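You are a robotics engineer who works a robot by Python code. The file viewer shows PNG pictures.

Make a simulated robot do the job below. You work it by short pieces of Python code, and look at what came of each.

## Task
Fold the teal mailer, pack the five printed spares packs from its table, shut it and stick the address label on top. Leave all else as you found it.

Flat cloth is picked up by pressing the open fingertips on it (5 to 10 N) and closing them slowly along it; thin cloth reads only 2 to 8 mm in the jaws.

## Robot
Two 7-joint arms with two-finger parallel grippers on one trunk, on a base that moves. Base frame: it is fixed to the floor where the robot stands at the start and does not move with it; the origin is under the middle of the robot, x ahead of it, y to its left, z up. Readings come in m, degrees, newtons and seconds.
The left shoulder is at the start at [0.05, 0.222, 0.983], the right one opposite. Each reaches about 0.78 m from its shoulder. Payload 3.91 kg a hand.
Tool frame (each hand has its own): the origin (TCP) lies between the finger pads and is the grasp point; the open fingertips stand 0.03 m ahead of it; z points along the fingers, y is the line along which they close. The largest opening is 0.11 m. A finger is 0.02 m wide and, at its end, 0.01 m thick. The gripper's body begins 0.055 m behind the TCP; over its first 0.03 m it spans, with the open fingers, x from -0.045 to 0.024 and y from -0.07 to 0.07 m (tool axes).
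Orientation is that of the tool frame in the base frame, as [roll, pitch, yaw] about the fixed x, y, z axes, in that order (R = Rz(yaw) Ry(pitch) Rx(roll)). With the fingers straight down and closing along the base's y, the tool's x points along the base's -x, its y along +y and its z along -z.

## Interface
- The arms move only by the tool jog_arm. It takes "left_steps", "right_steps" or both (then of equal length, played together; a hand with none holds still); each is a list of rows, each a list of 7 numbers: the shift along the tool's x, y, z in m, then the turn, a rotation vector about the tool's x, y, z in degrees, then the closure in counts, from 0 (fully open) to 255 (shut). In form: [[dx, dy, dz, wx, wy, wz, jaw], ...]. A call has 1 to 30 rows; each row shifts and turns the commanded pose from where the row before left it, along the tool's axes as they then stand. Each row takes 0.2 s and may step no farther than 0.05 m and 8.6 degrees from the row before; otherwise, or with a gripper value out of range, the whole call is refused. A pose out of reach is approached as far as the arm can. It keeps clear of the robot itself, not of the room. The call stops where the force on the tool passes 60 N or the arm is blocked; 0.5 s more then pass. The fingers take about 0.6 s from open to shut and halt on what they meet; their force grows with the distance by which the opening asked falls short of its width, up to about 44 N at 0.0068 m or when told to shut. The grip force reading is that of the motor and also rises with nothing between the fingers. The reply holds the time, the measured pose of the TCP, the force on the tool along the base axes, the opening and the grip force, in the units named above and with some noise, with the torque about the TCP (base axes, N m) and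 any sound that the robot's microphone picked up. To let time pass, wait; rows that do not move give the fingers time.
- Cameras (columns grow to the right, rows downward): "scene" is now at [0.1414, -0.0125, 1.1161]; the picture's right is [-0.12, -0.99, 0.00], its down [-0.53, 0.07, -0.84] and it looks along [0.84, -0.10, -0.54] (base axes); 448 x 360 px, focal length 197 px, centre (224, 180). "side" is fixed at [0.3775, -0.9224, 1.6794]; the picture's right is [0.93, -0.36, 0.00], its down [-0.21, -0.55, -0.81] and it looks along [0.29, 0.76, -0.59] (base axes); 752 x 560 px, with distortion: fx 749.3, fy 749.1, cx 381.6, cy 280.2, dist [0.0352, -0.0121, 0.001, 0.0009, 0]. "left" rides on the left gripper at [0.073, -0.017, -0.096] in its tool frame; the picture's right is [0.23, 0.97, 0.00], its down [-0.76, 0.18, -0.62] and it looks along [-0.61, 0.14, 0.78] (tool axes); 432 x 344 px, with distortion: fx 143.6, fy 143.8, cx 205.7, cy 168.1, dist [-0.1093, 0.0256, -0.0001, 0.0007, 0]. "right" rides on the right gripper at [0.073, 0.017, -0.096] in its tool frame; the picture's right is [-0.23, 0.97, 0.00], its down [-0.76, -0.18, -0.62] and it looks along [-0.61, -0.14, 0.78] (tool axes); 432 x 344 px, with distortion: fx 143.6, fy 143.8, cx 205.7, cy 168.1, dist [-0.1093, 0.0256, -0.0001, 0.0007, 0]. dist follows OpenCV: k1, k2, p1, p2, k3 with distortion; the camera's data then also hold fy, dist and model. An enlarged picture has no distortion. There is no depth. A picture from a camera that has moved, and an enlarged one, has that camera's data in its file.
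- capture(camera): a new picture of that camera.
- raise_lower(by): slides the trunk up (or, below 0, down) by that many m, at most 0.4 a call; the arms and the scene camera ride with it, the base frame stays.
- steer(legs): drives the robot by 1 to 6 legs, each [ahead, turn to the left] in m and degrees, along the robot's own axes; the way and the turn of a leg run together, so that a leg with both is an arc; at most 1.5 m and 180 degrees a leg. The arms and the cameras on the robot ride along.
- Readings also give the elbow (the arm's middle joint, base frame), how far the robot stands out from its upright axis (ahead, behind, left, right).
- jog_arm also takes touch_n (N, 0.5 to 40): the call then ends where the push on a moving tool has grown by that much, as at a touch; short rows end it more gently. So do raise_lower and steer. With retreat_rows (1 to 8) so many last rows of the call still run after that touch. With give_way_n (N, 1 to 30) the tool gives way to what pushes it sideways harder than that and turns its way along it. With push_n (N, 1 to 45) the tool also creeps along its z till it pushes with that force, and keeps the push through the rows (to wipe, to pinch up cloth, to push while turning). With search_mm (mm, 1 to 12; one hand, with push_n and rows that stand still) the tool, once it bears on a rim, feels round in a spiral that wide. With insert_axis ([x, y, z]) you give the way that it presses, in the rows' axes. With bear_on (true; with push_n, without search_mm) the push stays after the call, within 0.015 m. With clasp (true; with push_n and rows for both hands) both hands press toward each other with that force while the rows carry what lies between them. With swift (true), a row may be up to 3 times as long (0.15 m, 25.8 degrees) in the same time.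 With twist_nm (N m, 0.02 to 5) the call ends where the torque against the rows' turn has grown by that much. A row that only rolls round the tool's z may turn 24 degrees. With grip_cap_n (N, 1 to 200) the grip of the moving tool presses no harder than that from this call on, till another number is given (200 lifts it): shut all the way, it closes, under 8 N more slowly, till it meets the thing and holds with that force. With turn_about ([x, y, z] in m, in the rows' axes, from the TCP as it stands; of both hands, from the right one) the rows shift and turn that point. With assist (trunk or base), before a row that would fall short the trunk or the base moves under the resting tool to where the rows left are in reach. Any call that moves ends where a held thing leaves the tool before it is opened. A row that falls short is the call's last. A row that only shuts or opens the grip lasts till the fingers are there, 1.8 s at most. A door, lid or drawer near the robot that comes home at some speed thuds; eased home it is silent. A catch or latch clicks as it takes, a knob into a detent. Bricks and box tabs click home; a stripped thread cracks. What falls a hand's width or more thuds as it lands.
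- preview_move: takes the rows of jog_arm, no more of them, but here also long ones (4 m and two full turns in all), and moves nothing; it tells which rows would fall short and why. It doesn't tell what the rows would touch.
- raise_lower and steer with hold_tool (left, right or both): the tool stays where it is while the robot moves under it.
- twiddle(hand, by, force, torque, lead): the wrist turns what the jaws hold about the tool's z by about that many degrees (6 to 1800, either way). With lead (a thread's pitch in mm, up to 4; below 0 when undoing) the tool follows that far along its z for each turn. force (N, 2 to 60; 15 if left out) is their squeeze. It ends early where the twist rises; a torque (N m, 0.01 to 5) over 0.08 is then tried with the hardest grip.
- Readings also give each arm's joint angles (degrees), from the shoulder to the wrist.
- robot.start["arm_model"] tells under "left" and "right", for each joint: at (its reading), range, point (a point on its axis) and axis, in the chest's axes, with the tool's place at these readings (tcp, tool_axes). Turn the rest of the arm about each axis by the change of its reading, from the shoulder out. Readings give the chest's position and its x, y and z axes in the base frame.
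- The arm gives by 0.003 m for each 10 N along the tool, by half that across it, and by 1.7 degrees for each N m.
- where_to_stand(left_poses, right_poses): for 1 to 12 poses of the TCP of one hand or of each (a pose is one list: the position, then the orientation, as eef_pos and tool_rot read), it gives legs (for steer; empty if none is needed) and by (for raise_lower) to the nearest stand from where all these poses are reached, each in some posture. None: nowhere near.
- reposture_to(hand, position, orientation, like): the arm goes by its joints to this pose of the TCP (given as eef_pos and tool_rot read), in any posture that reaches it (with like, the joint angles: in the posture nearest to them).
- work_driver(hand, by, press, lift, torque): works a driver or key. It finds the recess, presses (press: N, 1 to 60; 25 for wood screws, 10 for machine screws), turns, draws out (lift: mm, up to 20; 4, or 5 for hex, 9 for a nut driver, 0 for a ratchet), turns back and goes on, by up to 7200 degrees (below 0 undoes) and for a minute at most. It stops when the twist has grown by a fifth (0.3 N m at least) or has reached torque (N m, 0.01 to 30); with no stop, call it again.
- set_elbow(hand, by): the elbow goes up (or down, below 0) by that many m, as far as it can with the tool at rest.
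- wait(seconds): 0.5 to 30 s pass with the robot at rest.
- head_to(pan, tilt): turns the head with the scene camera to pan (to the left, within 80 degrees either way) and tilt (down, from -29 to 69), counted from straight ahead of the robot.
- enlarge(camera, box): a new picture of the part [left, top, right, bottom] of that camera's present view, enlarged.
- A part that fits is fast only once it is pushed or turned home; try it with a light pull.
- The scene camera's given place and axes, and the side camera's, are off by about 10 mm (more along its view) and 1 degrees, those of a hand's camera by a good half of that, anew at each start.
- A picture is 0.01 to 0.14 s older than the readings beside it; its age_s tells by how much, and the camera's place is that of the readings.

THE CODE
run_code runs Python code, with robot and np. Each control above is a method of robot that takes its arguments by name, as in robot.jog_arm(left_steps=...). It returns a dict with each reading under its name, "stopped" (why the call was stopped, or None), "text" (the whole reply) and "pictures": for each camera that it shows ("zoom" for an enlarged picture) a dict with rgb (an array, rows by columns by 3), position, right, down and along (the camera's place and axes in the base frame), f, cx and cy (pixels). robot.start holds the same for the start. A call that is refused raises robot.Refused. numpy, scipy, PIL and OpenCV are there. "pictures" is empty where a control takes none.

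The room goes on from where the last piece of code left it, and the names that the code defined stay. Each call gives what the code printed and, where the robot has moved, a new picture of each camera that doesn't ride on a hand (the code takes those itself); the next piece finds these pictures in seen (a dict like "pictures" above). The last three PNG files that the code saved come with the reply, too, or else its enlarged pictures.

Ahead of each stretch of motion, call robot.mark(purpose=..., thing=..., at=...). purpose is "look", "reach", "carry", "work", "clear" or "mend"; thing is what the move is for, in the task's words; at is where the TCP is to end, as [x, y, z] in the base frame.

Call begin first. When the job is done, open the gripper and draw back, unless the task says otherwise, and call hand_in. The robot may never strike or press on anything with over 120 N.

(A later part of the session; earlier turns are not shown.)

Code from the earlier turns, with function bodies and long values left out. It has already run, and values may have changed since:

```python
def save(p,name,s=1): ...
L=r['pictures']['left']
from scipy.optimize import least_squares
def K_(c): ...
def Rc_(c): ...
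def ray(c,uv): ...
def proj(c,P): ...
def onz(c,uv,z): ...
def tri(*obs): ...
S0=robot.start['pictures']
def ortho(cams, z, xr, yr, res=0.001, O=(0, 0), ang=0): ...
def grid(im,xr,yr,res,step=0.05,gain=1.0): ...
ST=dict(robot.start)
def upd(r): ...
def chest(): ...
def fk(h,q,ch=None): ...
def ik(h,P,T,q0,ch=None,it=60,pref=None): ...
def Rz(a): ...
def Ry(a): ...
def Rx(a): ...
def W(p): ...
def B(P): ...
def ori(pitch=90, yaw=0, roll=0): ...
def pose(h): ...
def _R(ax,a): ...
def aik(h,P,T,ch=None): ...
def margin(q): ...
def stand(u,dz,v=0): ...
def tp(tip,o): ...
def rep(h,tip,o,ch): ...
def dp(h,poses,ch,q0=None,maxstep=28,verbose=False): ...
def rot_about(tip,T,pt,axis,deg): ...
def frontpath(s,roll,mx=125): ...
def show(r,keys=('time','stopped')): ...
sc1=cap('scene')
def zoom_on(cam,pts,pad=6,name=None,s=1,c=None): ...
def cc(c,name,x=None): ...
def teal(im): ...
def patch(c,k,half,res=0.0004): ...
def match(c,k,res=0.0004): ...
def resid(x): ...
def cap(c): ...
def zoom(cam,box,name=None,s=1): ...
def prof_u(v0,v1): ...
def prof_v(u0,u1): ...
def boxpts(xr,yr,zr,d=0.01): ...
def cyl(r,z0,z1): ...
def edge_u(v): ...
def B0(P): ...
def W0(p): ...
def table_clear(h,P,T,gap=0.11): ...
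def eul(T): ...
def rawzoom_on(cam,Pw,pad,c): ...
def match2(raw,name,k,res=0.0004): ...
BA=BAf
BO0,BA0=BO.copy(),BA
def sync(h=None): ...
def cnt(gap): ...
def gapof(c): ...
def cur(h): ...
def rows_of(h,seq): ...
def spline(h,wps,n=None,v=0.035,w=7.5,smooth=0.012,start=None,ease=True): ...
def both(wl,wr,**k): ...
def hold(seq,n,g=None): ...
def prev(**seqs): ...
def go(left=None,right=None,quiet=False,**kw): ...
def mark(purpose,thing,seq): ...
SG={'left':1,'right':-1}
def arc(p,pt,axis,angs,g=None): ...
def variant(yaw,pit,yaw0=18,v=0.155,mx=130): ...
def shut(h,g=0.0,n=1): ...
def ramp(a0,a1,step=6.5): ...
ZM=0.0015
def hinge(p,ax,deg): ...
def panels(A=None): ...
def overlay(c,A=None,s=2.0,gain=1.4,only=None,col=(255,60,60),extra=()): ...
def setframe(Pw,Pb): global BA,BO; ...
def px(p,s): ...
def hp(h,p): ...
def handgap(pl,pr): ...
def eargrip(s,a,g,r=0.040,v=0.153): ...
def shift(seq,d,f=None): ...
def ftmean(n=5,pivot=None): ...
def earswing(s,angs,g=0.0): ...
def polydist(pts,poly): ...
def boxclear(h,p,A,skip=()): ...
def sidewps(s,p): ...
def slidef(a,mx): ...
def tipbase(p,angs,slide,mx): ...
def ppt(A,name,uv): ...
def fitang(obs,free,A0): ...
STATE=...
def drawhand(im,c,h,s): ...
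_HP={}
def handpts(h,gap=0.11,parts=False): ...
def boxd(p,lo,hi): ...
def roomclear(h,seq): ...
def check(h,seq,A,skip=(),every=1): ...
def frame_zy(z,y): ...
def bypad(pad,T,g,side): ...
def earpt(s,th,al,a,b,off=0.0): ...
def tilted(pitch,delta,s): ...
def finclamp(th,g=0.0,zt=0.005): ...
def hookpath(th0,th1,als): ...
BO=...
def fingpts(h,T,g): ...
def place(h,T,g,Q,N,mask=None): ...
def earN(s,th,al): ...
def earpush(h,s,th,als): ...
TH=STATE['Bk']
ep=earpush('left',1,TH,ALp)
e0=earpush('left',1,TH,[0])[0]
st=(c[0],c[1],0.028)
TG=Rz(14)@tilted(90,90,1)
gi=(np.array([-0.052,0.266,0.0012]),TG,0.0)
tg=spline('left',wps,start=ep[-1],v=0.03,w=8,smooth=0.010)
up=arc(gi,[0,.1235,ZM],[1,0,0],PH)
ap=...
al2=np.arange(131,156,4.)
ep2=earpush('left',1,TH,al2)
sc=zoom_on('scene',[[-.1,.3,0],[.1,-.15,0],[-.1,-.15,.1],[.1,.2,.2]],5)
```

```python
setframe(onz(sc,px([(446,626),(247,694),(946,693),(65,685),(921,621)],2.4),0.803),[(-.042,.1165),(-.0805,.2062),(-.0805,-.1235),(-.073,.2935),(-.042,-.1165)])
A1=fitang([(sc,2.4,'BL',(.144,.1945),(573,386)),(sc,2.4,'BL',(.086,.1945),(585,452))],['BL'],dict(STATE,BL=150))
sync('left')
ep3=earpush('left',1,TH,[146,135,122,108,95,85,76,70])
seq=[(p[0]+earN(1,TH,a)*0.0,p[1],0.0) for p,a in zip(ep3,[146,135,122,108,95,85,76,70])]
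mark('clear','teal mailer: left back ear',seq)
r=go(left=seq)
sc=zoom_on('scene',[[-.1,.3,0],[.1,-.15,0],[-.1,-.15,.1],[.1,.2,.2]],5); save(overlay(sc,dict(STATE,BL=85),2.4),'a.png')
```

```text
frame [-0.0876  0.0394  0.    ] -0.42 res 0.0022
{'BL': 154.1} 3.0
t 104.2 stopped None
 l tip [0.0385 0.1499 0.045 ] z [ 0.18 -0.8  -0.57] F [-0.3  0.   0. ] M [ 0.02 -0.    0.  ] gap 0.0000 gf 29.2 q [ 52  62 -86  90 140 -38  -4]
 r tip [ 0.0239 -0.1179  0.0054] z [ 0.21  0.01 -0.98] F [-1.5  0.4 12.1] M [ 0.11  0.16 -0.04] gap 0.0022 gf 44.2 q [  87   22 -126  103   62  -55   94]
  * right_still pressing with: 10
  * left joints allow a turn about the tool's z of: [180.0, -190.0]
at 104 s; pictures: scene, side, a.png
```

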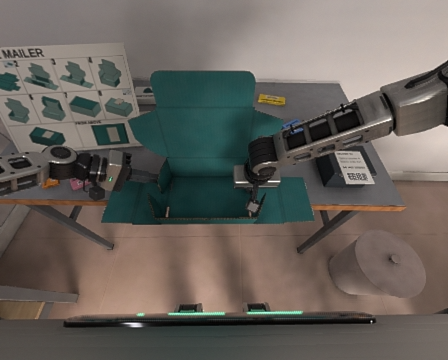

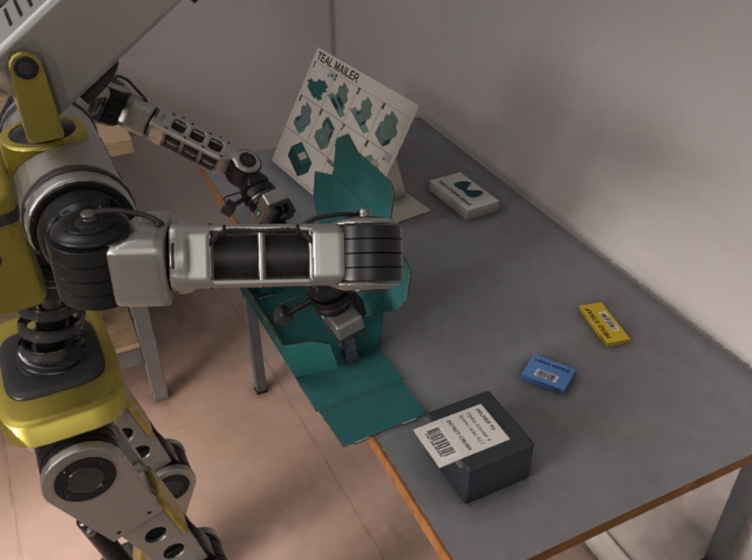

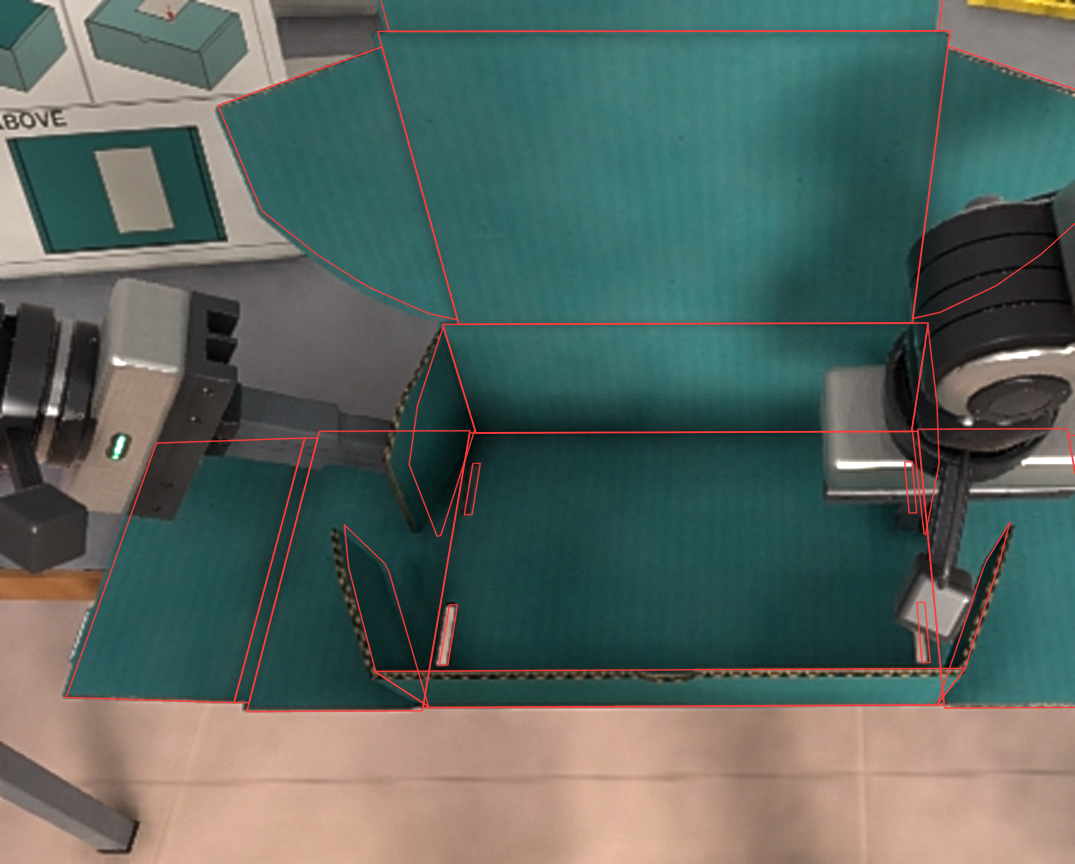

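```python
STATE.update(BL=76,FL=65,F=77)
wps=[([-0.03,0.26,0.06],Rz(20)@tilted(90,64,1),0.02),([-0.062,0.318,0.04],Rz(16)@tilted(90,78,1),0.035),([-0.064,0.314,0.004],TG,0.035),(gi[0],TG,0.028)]
tg=spline('left',wps,v=0.03,w=8,smooth=0.010)
check('left',tg,STATE)
if 'every' in prev(left=tg+up[::2]):
    mark('reach','teal mailer: left side flap',tg)
    r=go(left=tg)
    save(overlay(cap('left'),STATE,2.4),'b.png')
```

```text
left 12 [] table 0.0237 card 0.167 disp 0.501
preview: every row is in reach
t 107.1 stopped None
 l tip [-0.0512  0.2653  0.0009] z [ 0.24 -0.97  0.  ] F [0.4 0.7 0.8] M [ 0.04  0.01 -0.01] gap 0.0277 gf 0.0 q [  6  42 -22  44 144 -96 -39]
 r tip [ 0.024  -0.118   0.0054] z [ 0.21  0.01 -0.98] F [-1.7 -0.3 11. ] M [ 0.1   0.14 -0.04] gap 0.0022 gf 43.4 q [  87   22 -125  103   62  -55   93]
  * right_still pressing with: 10
  * left joints allow a turn about the tool's z of: [140.0, -220.0]
at 107 s; pictures: scene, side, b.png
```

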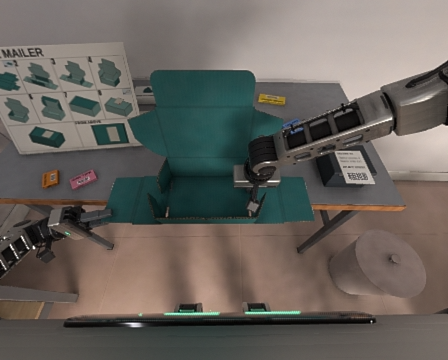

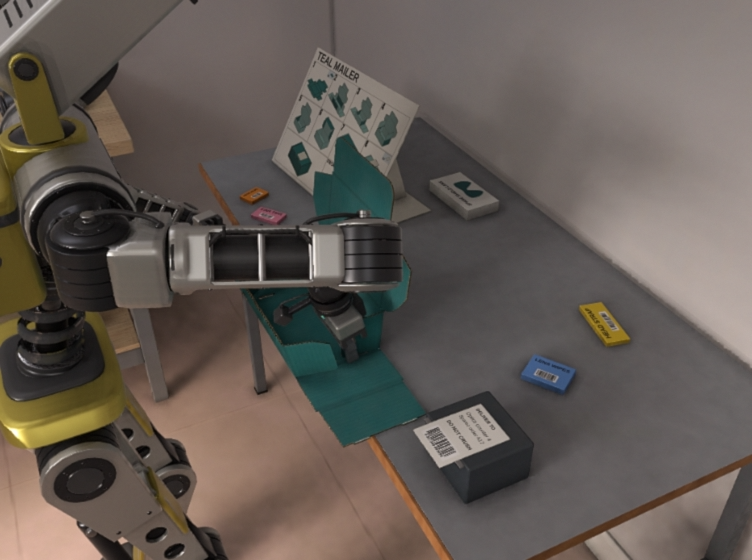

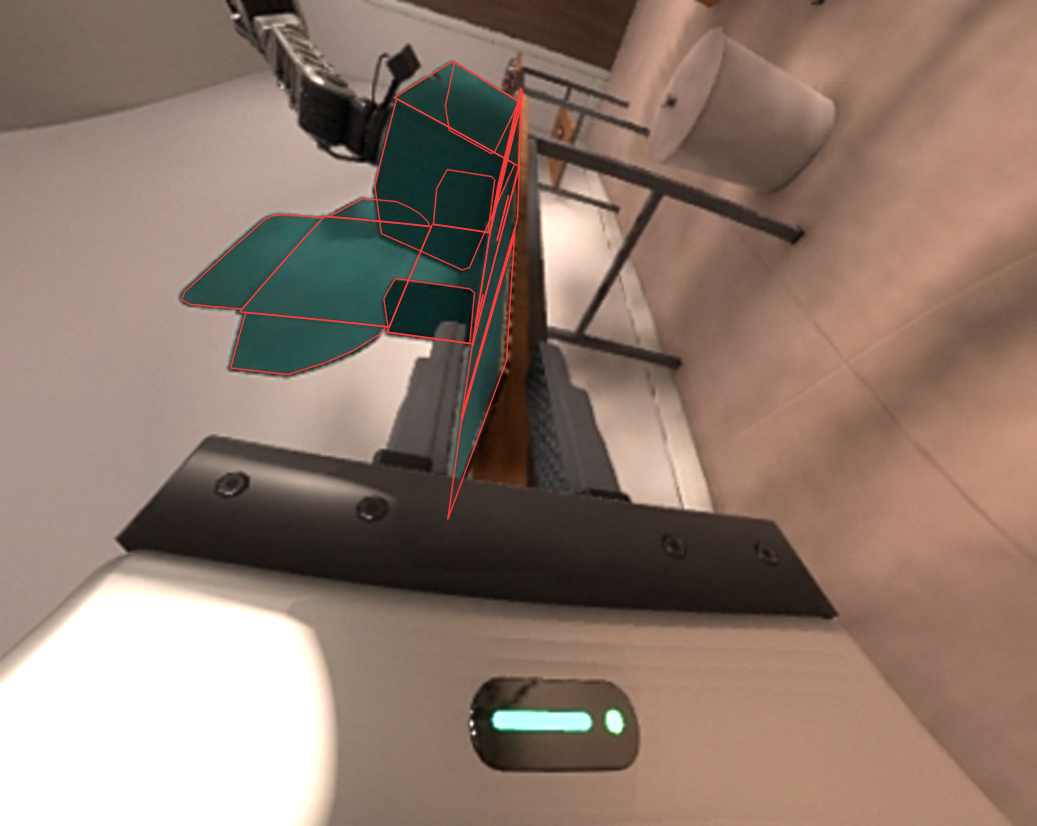

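```python
def chainpose(p,k,phi,sig):
    M=panels({'O'+k:phi,'S'+k:sig/2,'I'+k:sig/2})['_I'+k]; return (M[:3,:3]@p[0]+M[:3,3],M[:3,:3]@p[1],p[2])
r=go(left=shut('left',0,1),quiet=True); print(r['left_finger_gap'])
sync('right'); R0=cur('right')[:2]+(0.0,); sync('left'); L0=cur('left')[:2]+(0.0,)
PH=np.r_[0,0.5,2,5,9,ramp(9,88,6)]
lean=np.interp(np.arange(len(PH)),[-1,3,12,len(PH)-2],[0,17,17,0])
sq=dict(left=[chainpose(L0,'L',p,10*p/88) for p in PH],right=[rot_about(R0[0],R0[1],[.079,0,ZM],[0,1,0],a)+(0.0,) for a in lean])
if 'every' in prev(**sq) and r['left_finger_gap']>0.001:
    mark('work','teal mailer: left side wall',sq['left'])
    r=go(**sq)
    STATE.update(OL=88,SL=5,IL=5,BL=89,FL=88)
    sc=zoom_on('scene',[[-.1,.3,0],[.1,-.15,0],[-.1,-.15,.1],[.1,.2,.2]],5); save(overlay(sc,STATE,2.4),'a.png')
    save(overlay(cap('right'),STATE,2.4),'b.png')
```

```text
! left off by [0.0023 0.0007 0.0005] 0.4 deg
0.0024
preview: every row is in reach
t 112.7 stopped None
 l tip [-0.0492  0.1192  0.1426] z [ 0.24  0.14 -0.96] F [-0.8 -0.2 -0.9] M [ 0.07 -0.56 -0.07] gap 0.0023 gf 44.0 q [  51   38  -64  134   51 -115   78]
 r tip [ 0.026  -0.1184  0.006 ] z [ 0.22  0.01 -0.98] F [ 2.1 -0.9 10.4] M [ 0.21  0.18 -0.1 ] gap 0.0022 gf 44.0 q [  87   22 -125  102   62  -55   93]
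  * left joints allow a turn about the tool's z of: [270.0, -90.0]
  * right joints allow a turn about the tool's z of: [150.0, -270.0]
  ! left off by [ 0.0005  0.0007 -0.0016] 0.6 deg
  ! right off by [ 0.002  -0.0003  0.0006] 0.2 deg
at 113 s; pictures: scene, side, a.png, b.png
```

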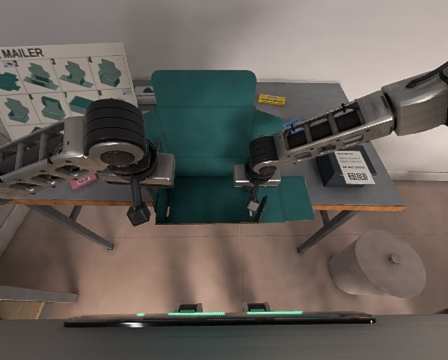

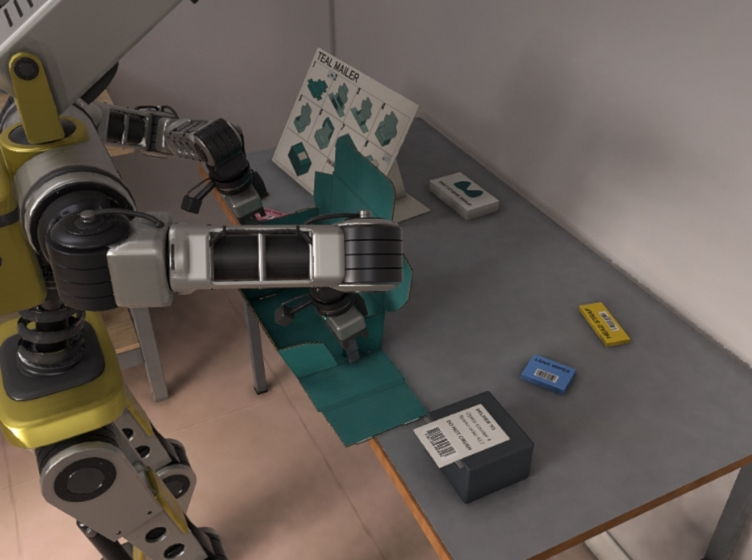

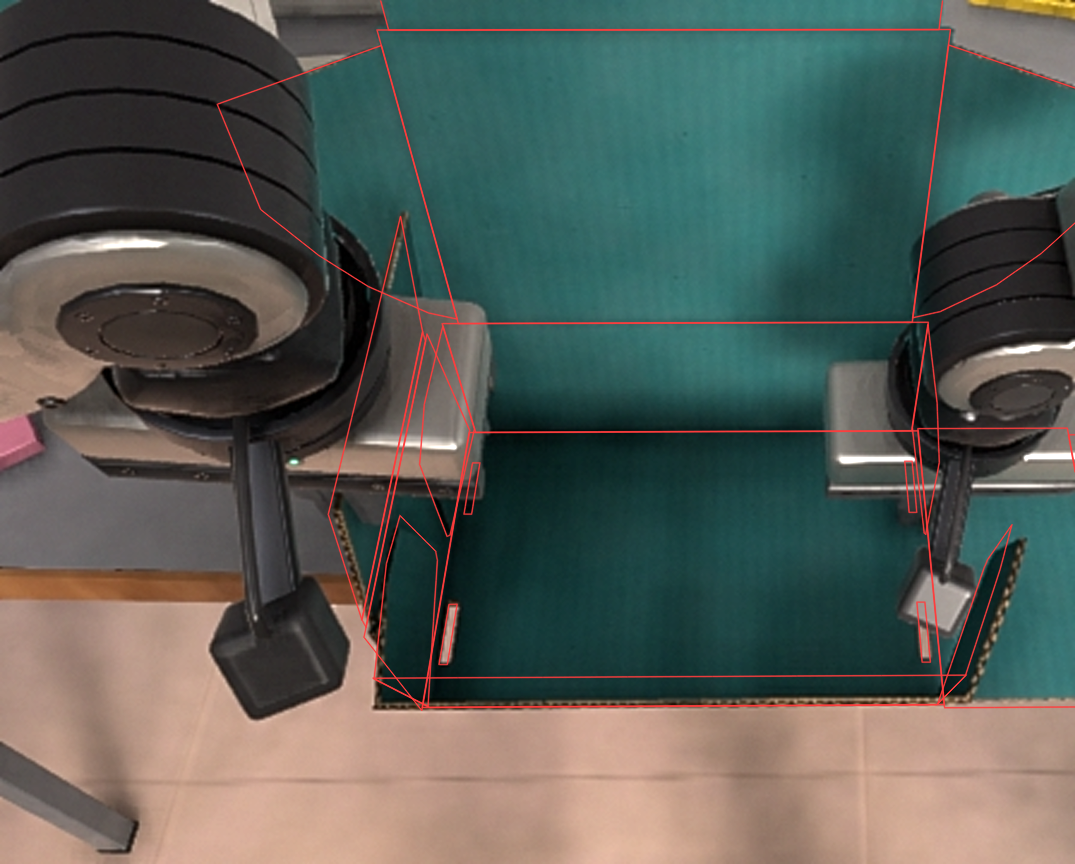

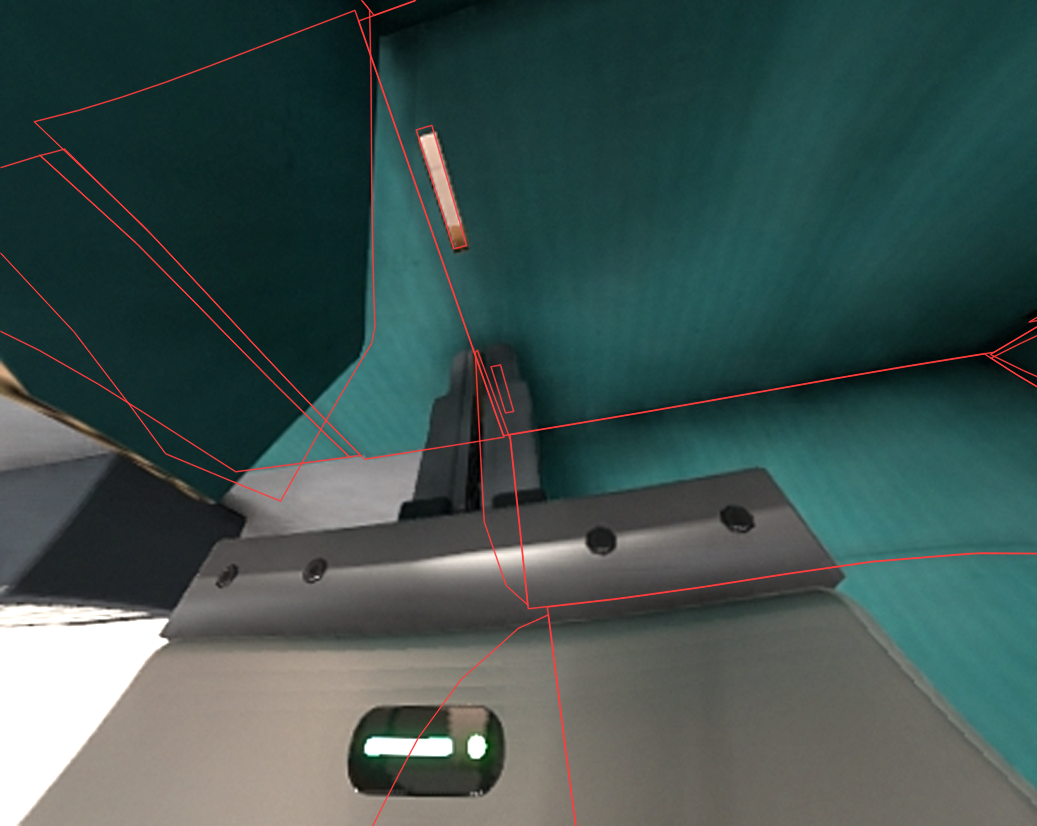

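```python
PR=76
def fam(d,s): return Rx(-s*d)@ori(PR,0,0)
def padp(s,v,z,d,g,u=-0.005): return bypad([u,s*v,z],fam(d,s),g,s)
PH2=ramp(88,48,7); bk=[chainpose(L0,'L',p,10*(p-48)/40) for p in PH2]
e=bk[-1]; st=(e[0],e[1],0.026)
wps=[(e[0]-0.040*e[1][:,2],None,0.026),([-0.04,0.278,0.10],fam(58,1),0.0),([-0.02,0.25,0.064],fam(68,1),0.0),([-0.008,0.225,0.058],fam(68,1),0.0)]
rd=[st]+spline('left',wps,start=st,v=0.025,w=8,smooth=0.008)
STATE.update(OL=46,SL=0,IL=0,F=72,FL=75,BL=80)
check('left',rd,STATE)
if 'every' in prev(left=bk+rd):
    mark('reach','teal mailer: left side wall, outer face',rd)
    r=go(left=bk+rd)
    sc=zoom_on('scene',[[-.1,.3,0],[.1,-.15,0],[-.1,-.15,.1],[.1,.2,.2]],5); save(overlay(sc,STATE,2.4),'a.png')
    lc=cap('left'); save(overlay(lc,STATE,2.4),'b.png')
```

```text
left 10 [(0, 0.0054, 'fing', 'IL'), (1, 0.0054, 'fing', 'IL'), (2, 0.0067, 'fing', 'IL'), (3, 0.0078, 'fing', 'IL')] table 0.0261 card 0.196 disp 0.559
preview: every row is in reach
t 116.7 stopped None
 l tip [-0.0073  0.2239  0.0548] z [ 0.24 -0.9  -0.37] F [ 0.7 -0.5 -0.8] M [-0.01  0.03 -0.01] gap 0.0000 gf 0.1 q [ 21  70 -57  86 158 -54 -34]
 r tip [ 0.0258 -0.1182  0.006 ] z [ 0.22  0.01 -0.98] F [2.  0.7 9.9] M [ 0.11  0.16 -0.13] gap 0.0022 gf 43.4 q [  87   22 -125  103   63  -55   93]
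  * left joints allow a turn about the tool's z of: [160.0, -210.0]
  ! left off by [ 0.0007 -0.0012 -0.003 ] 0.4 deg
at 117 s; pictures: scene, side, a.png, b.png
```

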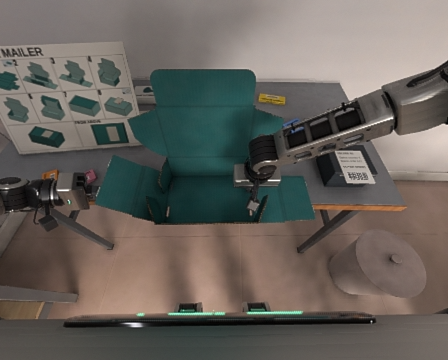

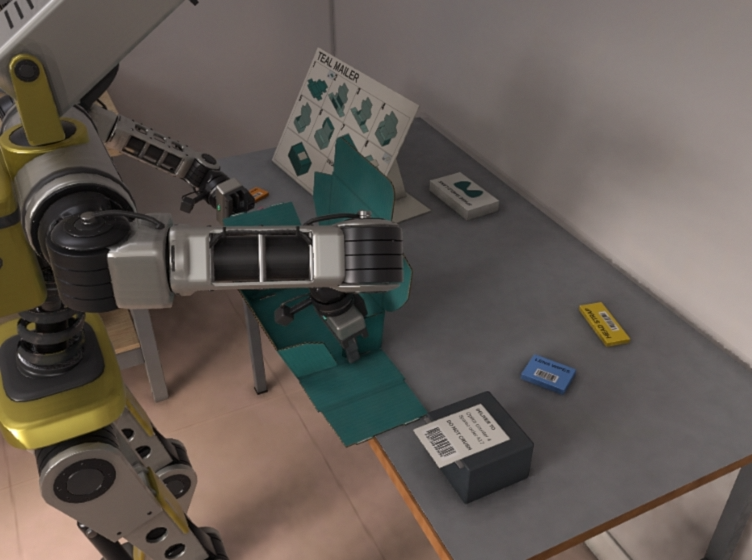

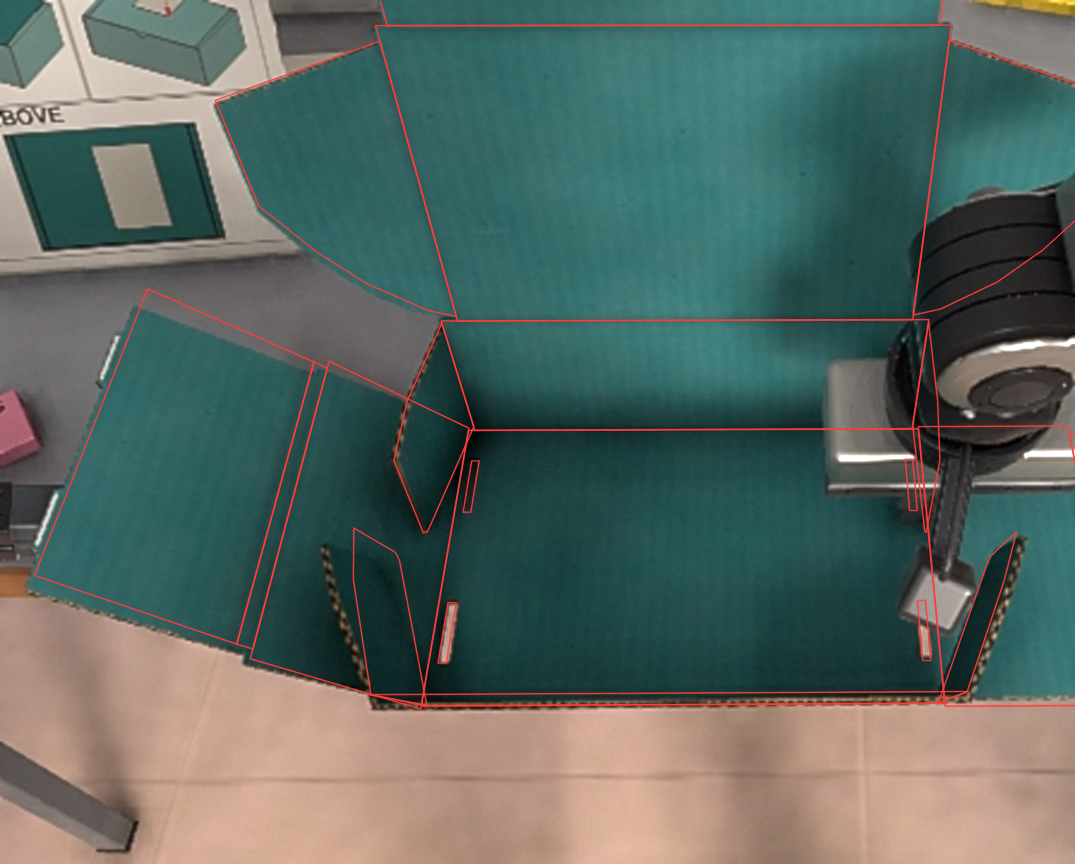

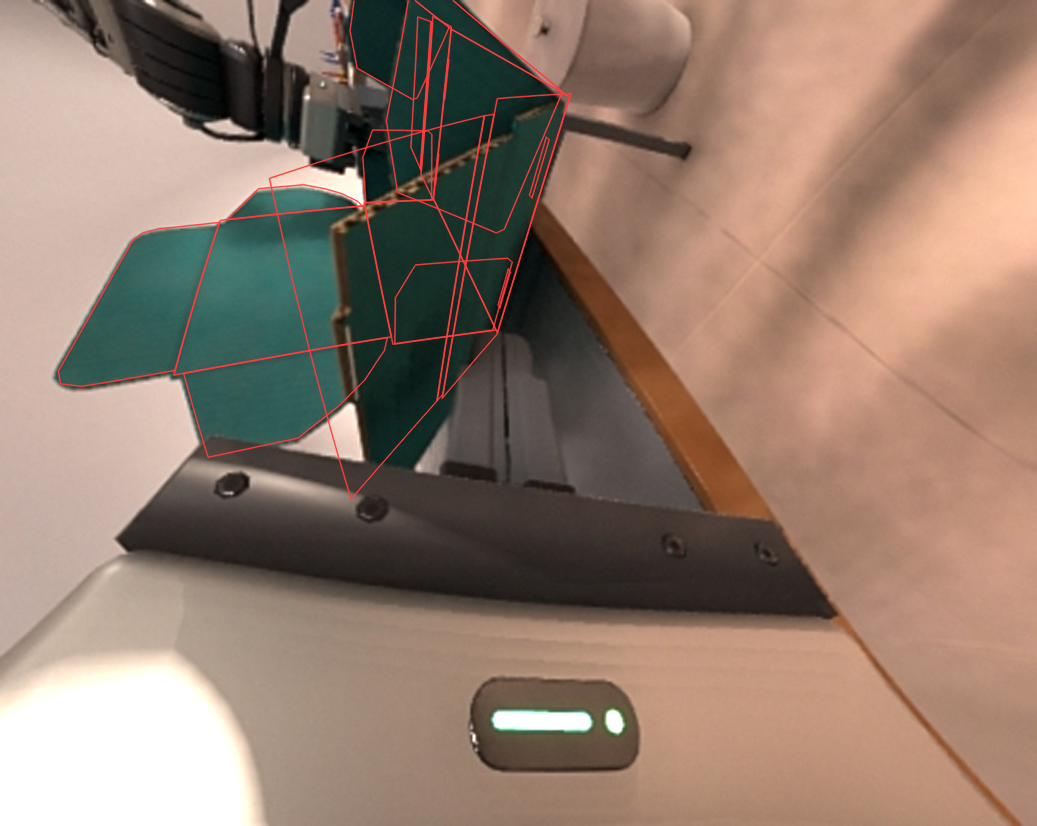

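```python
def rollpath(s,pts,start=None,h=None,v=0.016,w=6,n=None):
    h='left' if s>0 else 'right'
    return spline(h,[padp(s,*p) for p in pts],start=start,v=v,w=w,smooth=0.005,n=n)
sync('left')
ro1=rollpath(1,[(0.19,0.062,65,0.0),(0.164,0.060,62,0.0),(0.152,0.056,60,0.045),(0.1275,0.052,55,0.07),(0.1258,0.052,42,0.07),(0.1256,0.052,28,0.07)])
ro2=rollpath(1,[(0.1256,0.052,14,0.069),(0.1256,0.050,0,0.066),(0.1256,0.035,0,0.054),(0.1256,0.02,0,0.034),(0.1256,0.016,0,0.018)],start=ro1[-1])
check('left',ro1,dict(STATE,F=68,FL=89,OL=90,SL=45,IL=45),skip=[('fing','IL'),('fing','OL'),('fing','SL')])
check('left',ro2,dict(STATE,F=88,FL=89,BL=89,OL=90,SL=90,IL=90),skip=[('fing','IL'),('fing','OL'),('fing','SL')])
print(min(handgap(p,cur('right')) for p in ro1+ro2))
if 'every' in prev(left=ro1+ro2):
    mark('work','teal mailer: left side wall, roll over',ro1)
    r=go(left=ro1)
    STATE.update(F=80,FL=95,BL=90,OL=90,SL=46,IL=46)
    sc=zoom_on('scene',[[-.12,.2,0],[.1,-.15,0],[-.12,-.15,.1],[.1,.2,.15]],5); save(overlay(sc,STATE,2.4),'a.png')
    lc=cap('left'); save(overlay(lc,STATE,2.4),'b.png')
```

```text
left 14 [(7, 0.0059, 'fing', 'BL'), (8, 0.0037, 'fing', 'BL'), (9, 0.0035, 'fing', 'FL'), (10, 0.003, 'fing', 'FL'), (11, 0.0031, 'fing', 'FL'), (12, 0.0031, 'fing', 'FL'), (13, 0.003, 'fing', 'FL')] table 0.0258 card 0.196 disp 0.406
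left 9 [(0, 0.0021, 'fing', 'FL'), (1, 0.0024, 'fing', 'FL'), (2, 0.0025, 'fing', 'FL'), (3, 0.0028, 'fing', 'FL'), (4, 0.003, 'fing', 'FL'), (5, 0.0029, 'fing', 'FL'), (6, 0.0029, 'fing', 'FL'), (7, 0.0032, 'fing', 'FL'), (8, 0.0028, 'fing', 'FL')] table 0.0138 card 0.225 disp 0.380
0.07403529605147312
preview: every row is in reach
t 119.9 stopped None
 l tip [-0.0028  0.1017  0.0817] z [ 0.25 -0.48 -0.84] F [-3.5 17.2 20.2] M [-0.77  0.08 -0.17] gap 0.0697 gf 0.1 q [ 49  62 -74 122  65 -50  62]
 r tip [ 0.0255 -0.122   0.0051] z [ 0.22 -0.   -0.98] F [ 2.7 -5.1 10.8] M [ 0.19  0.21 -0.02] gap 0.0022 gf 44.4 q [  87   22 -126  102   62  -55   93]
  * left joints allow a turn about the tool's z of: [270.0, -160.0]
  ! left off by [0.0018 0.0077 0.0128] 1.7 deg
at 120 s; pictures: scene, side, a.png, b.png
```

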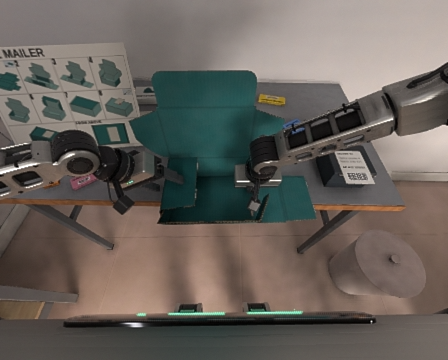

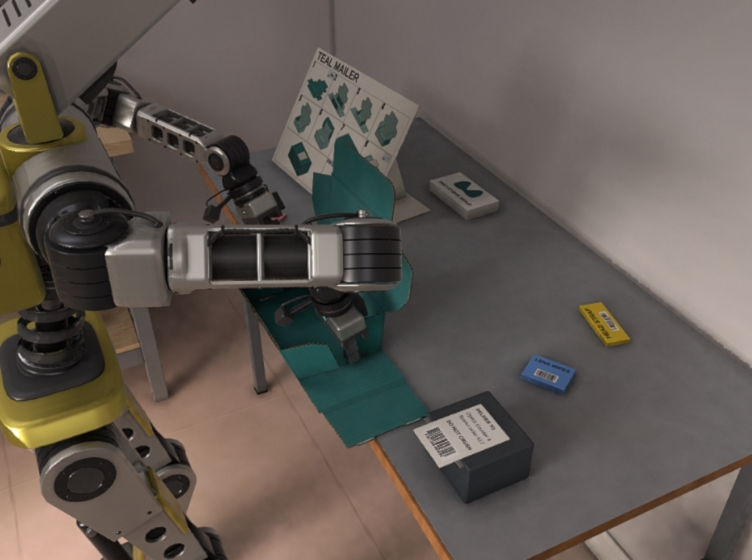

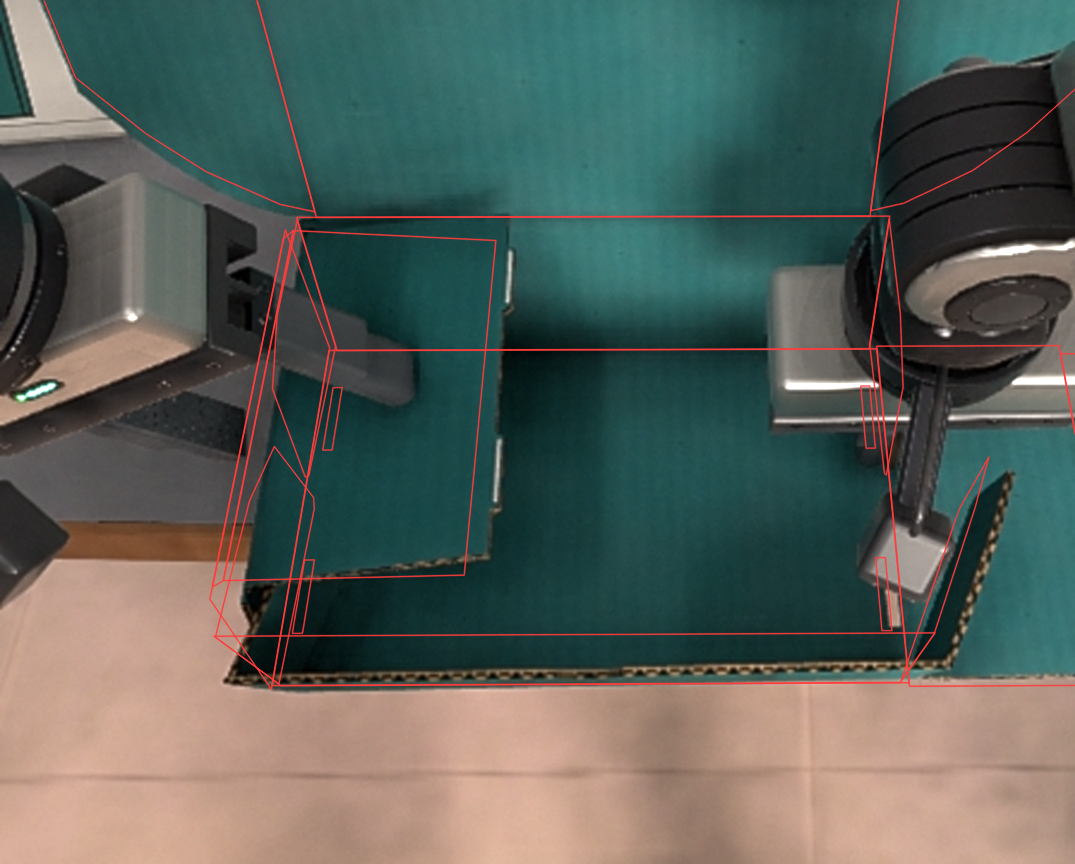

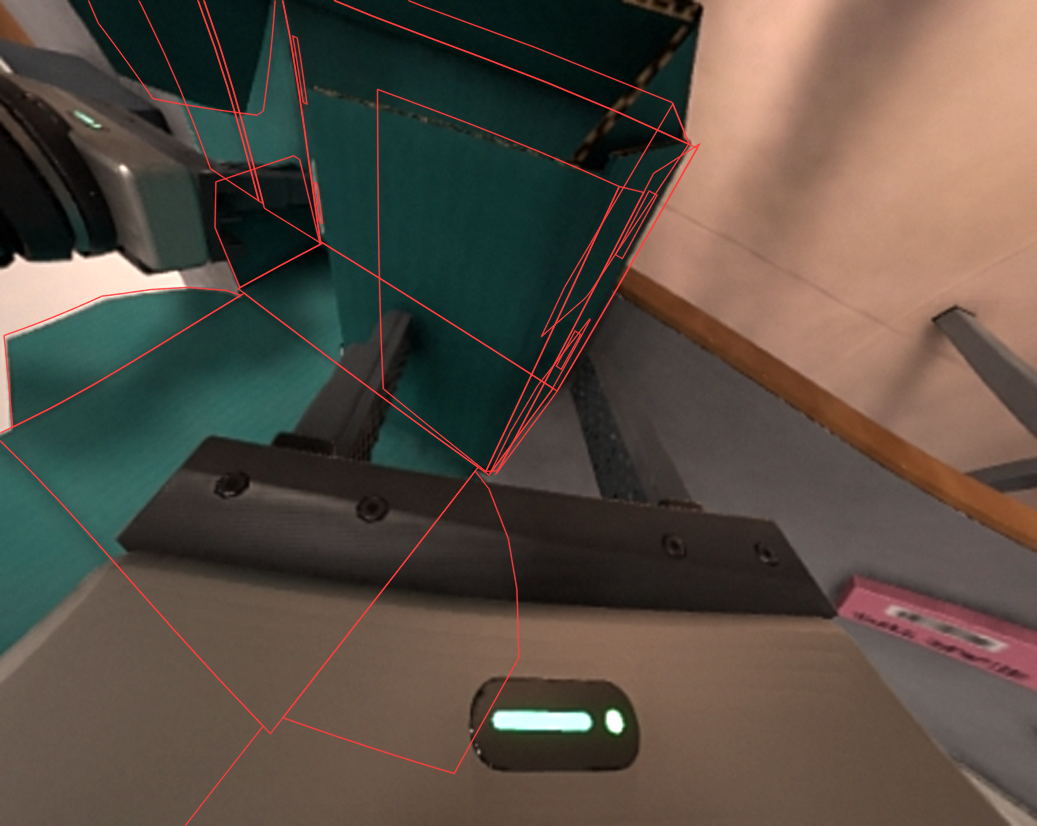

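```python
sc2=zoom_on('scene',[[-.12,.14,0],[.1,.02,0],[-.12,.02,.1],[.1,.14,.1]],3); save(np.clip(sc2['rgb']*1.8,0,255).astype(np.uint8),'a.png',2.6)
lz=zoom('left',[190,0,320,105]); save(np.clip(lz['rgb']*2.2,0,255).astype(np.uint8),'b.png',2.4)
def fitall(obs,free,A0,pose=True):
    global BO,BA
    bo,ba=BO.copy(),BA
    def f(x):
        global BO,BA
        if pose: BO=bo+np.r_[x[-3:-1]/1000,0];BA=ba+x[-1]
        A=dict(A0);A.update(zip(free,x)); 
        for a,b in (('SL','IL'),('SR','IR')):
            if b in free and a not in free: A[a]=A[b]
        f.A=A
        return np.concatenate([proj(c,W(ppt(A,n,uv)))-px(p,s) for c,s,n,uv,p in obs])
    so=least_squares(f,[A0.get(k,0.)+0.01 for k in free]+([.01,.01,.01] if pose else [])); f(so.x); A={k:round(float(v),1) for k,v in f.A.items()}
    print({k:A[k] for k in free},'frame',B0(BO).round(4),round(BA-BA0,2),'res',np.abs(so.fun).max().round(1)); return A
STATE=fitall([(sc,2.4,'IL',(.073,.2935),(509,214)),(sc,2.4,'IL',(-.073,.2935),(490,557)),(sc,2.4,'F',(-.162,.12),(228,681)),(sc,2.4,'F',(-.162,-.12),(948,664)),(sc,2.4,'OL',(-.0805,.2062),(245,605)),(sc,2.4,'base',(-.058,-.1165),(895,628)),(sc,2.4,'F',(-.079,.12),(274,688)),(sc,2.4,'Bk',(.162,-.12),(891,217)),(sc,2.4,'Bk',(.162,.12),(300,218))],['F','OL','IL'],STATE)
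```

```text
{'F': 71.6, 'OL': 95.9, 'IL': 37.1} frame [-0.088   0.0372  0.    ] 0.41 res 6.0
at 120 s; pictures: a.png, b.png
```

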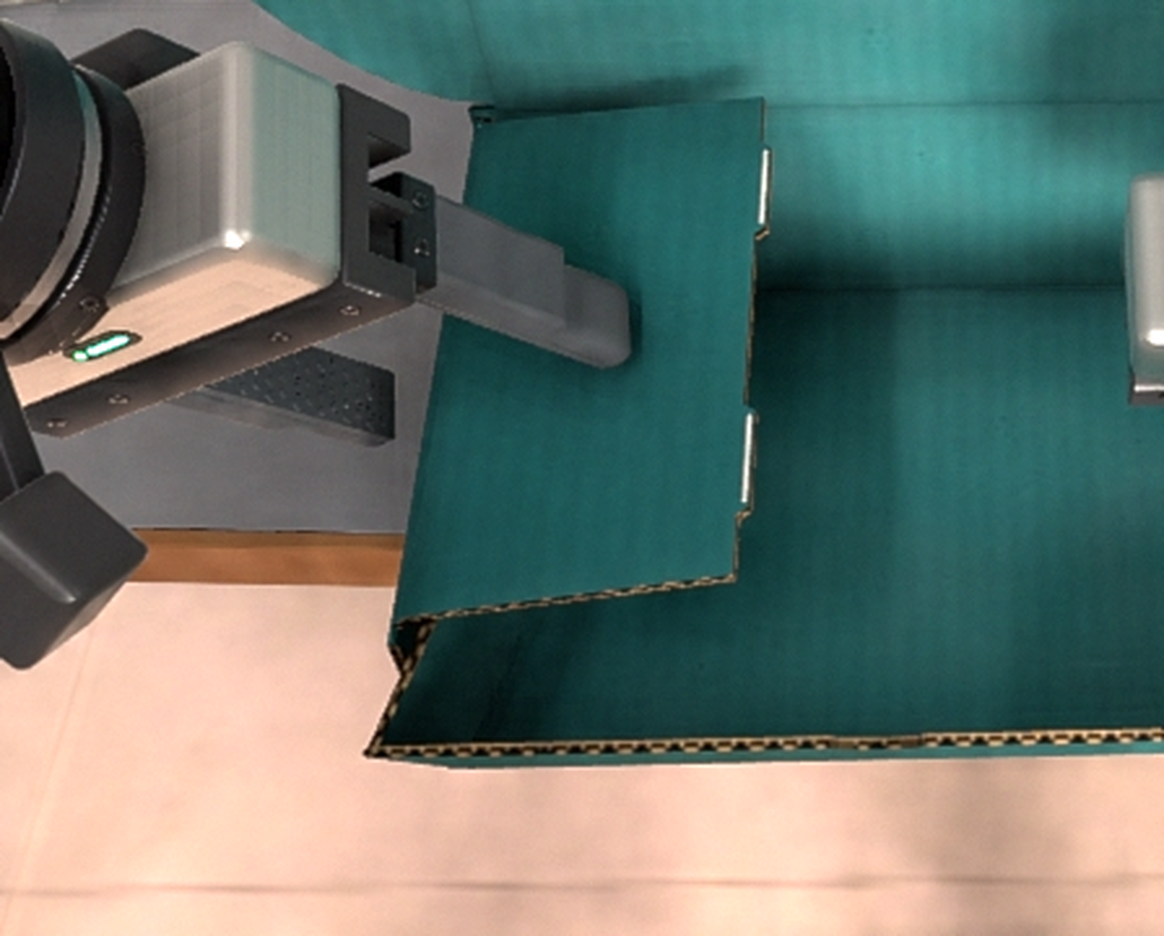

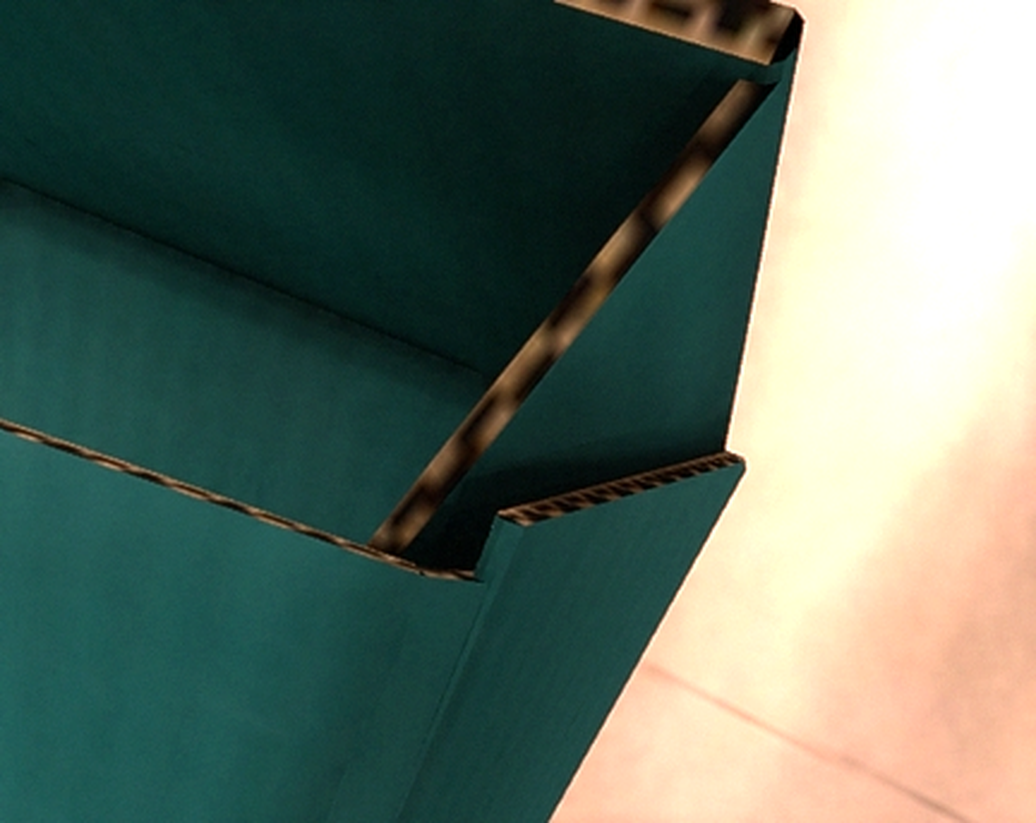

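```python
def onI(h,u,d,phi,sig,T,g):
    s=SG[h];k='L' if s>0 else 'R'; M=panels({'O'+k:phi,'S'+k:sig/2,'I'+k:sig/2})['_I'+k]
    Q=M[:3,:3]@np.array([u,s*(0.2133+d),0.0])+M[:3,3]; N=M[:3,:3]@np.array([0,0,-1.])
    f=(_HP[h]['f']-[0,0,0.03])*[1,-s,1]; f=f[f[:,2]>-0.03]@T.T
    return bypad(Q-N*(f@N).min(),T,g,-s)
def Tq(psi,d,pr,s=1): return Rz(s*psi)@Rx(-s*d)@ori(pr,0,0)
def interp_keys(keys,ns):
    out=[]
    for a,b,n in zip(keys[:-1],keys[1:],ns):
        out+=[np.array(a,float)+(np.array(b,float)-np.array(a,float))*t for t in np.linspace(0,1,n+1)[1:]]
    return out
# keys: u,d,phi,sig,psi,delta,pr,gap,F
K1=interp_keys([(-.004,.043,95,72,0,28,76,.07,72),(-.012,.044,92,64,4,29,77,.085,72),(-.028,.046,92,62,18,31,80,.106,72),(-.030,.046,92,62,80,28,90,.106,72)],[2,3,9])
def kp(k,h='left'): return onI(h,k[0],k[1],k[2],k[3],Tq(k[4],k[5],k[6],SG[h]),k[7])
def kstate(k,base): return dict(base,OL=k[2],SL=k[3]/2,IL=k[3]/2,F=k[8])
def gap_for_front(k,uf):
    k=np.array(k,float); k[7]=0.05; p=kp(k); f=(_HP['left']['f']-[0,0,0.03]); f=f[f[:,2]>-0.02]@p[1].T
    inner=p[0]-0.025*p[1][:,1]; return (uf-inner[0]-f[:,0].max())/p[1][0,1]
k3=[-.030,.046,92,66,82,28,90,0,89]; k3[7]=gap_for_front(k3,-0.0818)
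k4=[-.030,.046,91,92,82,20,90,0,89]; k4[7]=gap_for_front(k4,-0.0812)
k5=[-.030,.050,90,118,82,6,90,0,89]; k5[7]=gap_for_front(k5,-0.0812)
print(k3,k4,k5)
K2=interp_keys([K1[-1],k3],[4]); K3=interp_keys([k3,k4,k5],[4,4])
SB=dict(STATE,FL=92,BL=90)
for KK in (K1,K2,K3):
    sq=[kp(k) for k in KK]
    check('left',sq,lambda i:kstate(KK[i],SB),skip=[('fing','IL')]); print('  outer tip',[(p[0]+p[2]/2*p[1][:,1]).round(3).tolist() for p in sq[::3]+sq[-1:]],'R gap',round(min(handgap(p,cur('right')) for p in sq),3))
print('cmd',cur('left')[0],'first',kp(K1[0])[0])
prev(left=[kp(k) for k in K1+K2+K3])
```

```text
[-0.03, 0.046, 92, 66, 82, 28, 90, np.float64(0.060835407489547993), 89] [-0.03, 0.046, 91, 92, 82, 20, 90, np.float64(0.05651697042758514), 89] [-0.03, 0.05, 90, 118, 82, 6, 90, np.float64(0.05340111696616891), 89]
left 14 [] table 0.0644 card 0.235 disp 0.392
  outer tip [[-0.01, 0.142, 0.07], [-0.042, 0.161, 0.063], [-0.077, 0.155, 0.061], [-0.102, 0.134, 0.063], [-0.119, 0.105, 0.065], [-0.122, 0.094, 0.066]] R gap 0.103
left 4 [(2, 0.0039, 'fing', 'F'), (3, -0.0001, 'fing', 'F')] table 0.1095 card 0.295 disp 0.381
  outer tip [[-0.112, 0.091, 0.07], [-0.083, 0.083, 0.083], [-0.083, 0.083, 0.083]] R gap 0.083
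left 8 [(0, -0.0001, 'fing', 'F'), (1, -0.0001, 'fing', 'F'), (2, -0.0002, 'fing', 'F'), (3, -0.0005, 'fing', 'F'), (4, -0.0001, 'fing', 'F'), (5, -0.0, 'fing', 'F'), (6, -0.0001, 'fing', 'F'), (7, -0.0004, 'fing', 'F')] table 0.0712 card 0.283 disp 0.348
  outer tip [[-0.083, 0.081, 0.08], [-0.083, 0.078, 0.069], [-0.083, 0.077, 0.066], [-0.083, 0.078, 0.064]] R gap 0.055
cmd [-0.0032  0.0969  0.0684] first [-0.0092  0.1081  0.0887]
preview: every row is in reach
at 120 s; pictures: scene, side
```

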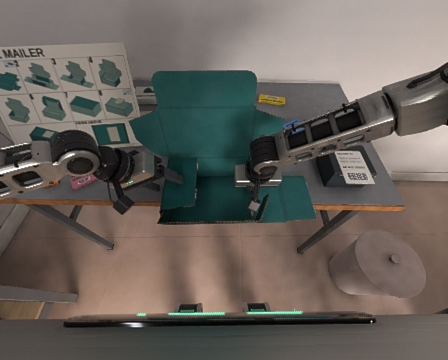

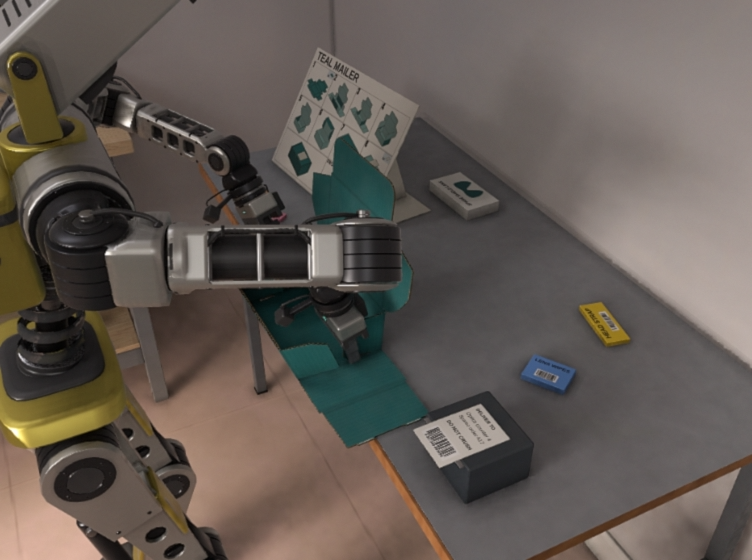

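```python
K1=interp_keys([(-.004,.043,95,72,0,28,76,.07,72),(-.012,.044,92,64,4,29,77,.085,72),(-.028,.046,92,62,18,31,80,.106,72),(-.030,.046,92,62,80,34,90,.106,72)],[2,3,9])
sq=[kp(k) for k in K1]
check('left',sq,lambda i:kstate(K1[i],SB),skip=[('fing','IL')])
if 'every' in prev(left=sq):
    mark('mend','teal mailer: front wall',sq)
    r=go(left=sq)
    STATE=kstate(K1[-1],dict(STATE,FL=95))
    sc=zoom_on('scene',[[-.12,.2,0],[.1,-.15,0],[-.12,-.15,.1],[.1,.2,.15]],5); save(overlay(sc,STATE,2.4),'a.png')
    lc=cap('left'); save(overlay(lc,STATE,2.4,1.8),'b.png')
```

```text
left 14 [(9, 0.0075, 'fing', 'FL'), (10, 0.0073, 'fing', 'FL')] table 0.0644 card 0.235 disp 0.395
preview: left hand would fall short: row 12 (row 12: joint 4 at its end (1 is at the shoulder); short by 0.007 m and 6.0 degrees; another posture of the arm reaches the last pose; with assist the robot looks for a place from which the rows are in reach)
at 120 s; pictures: scene, side
```

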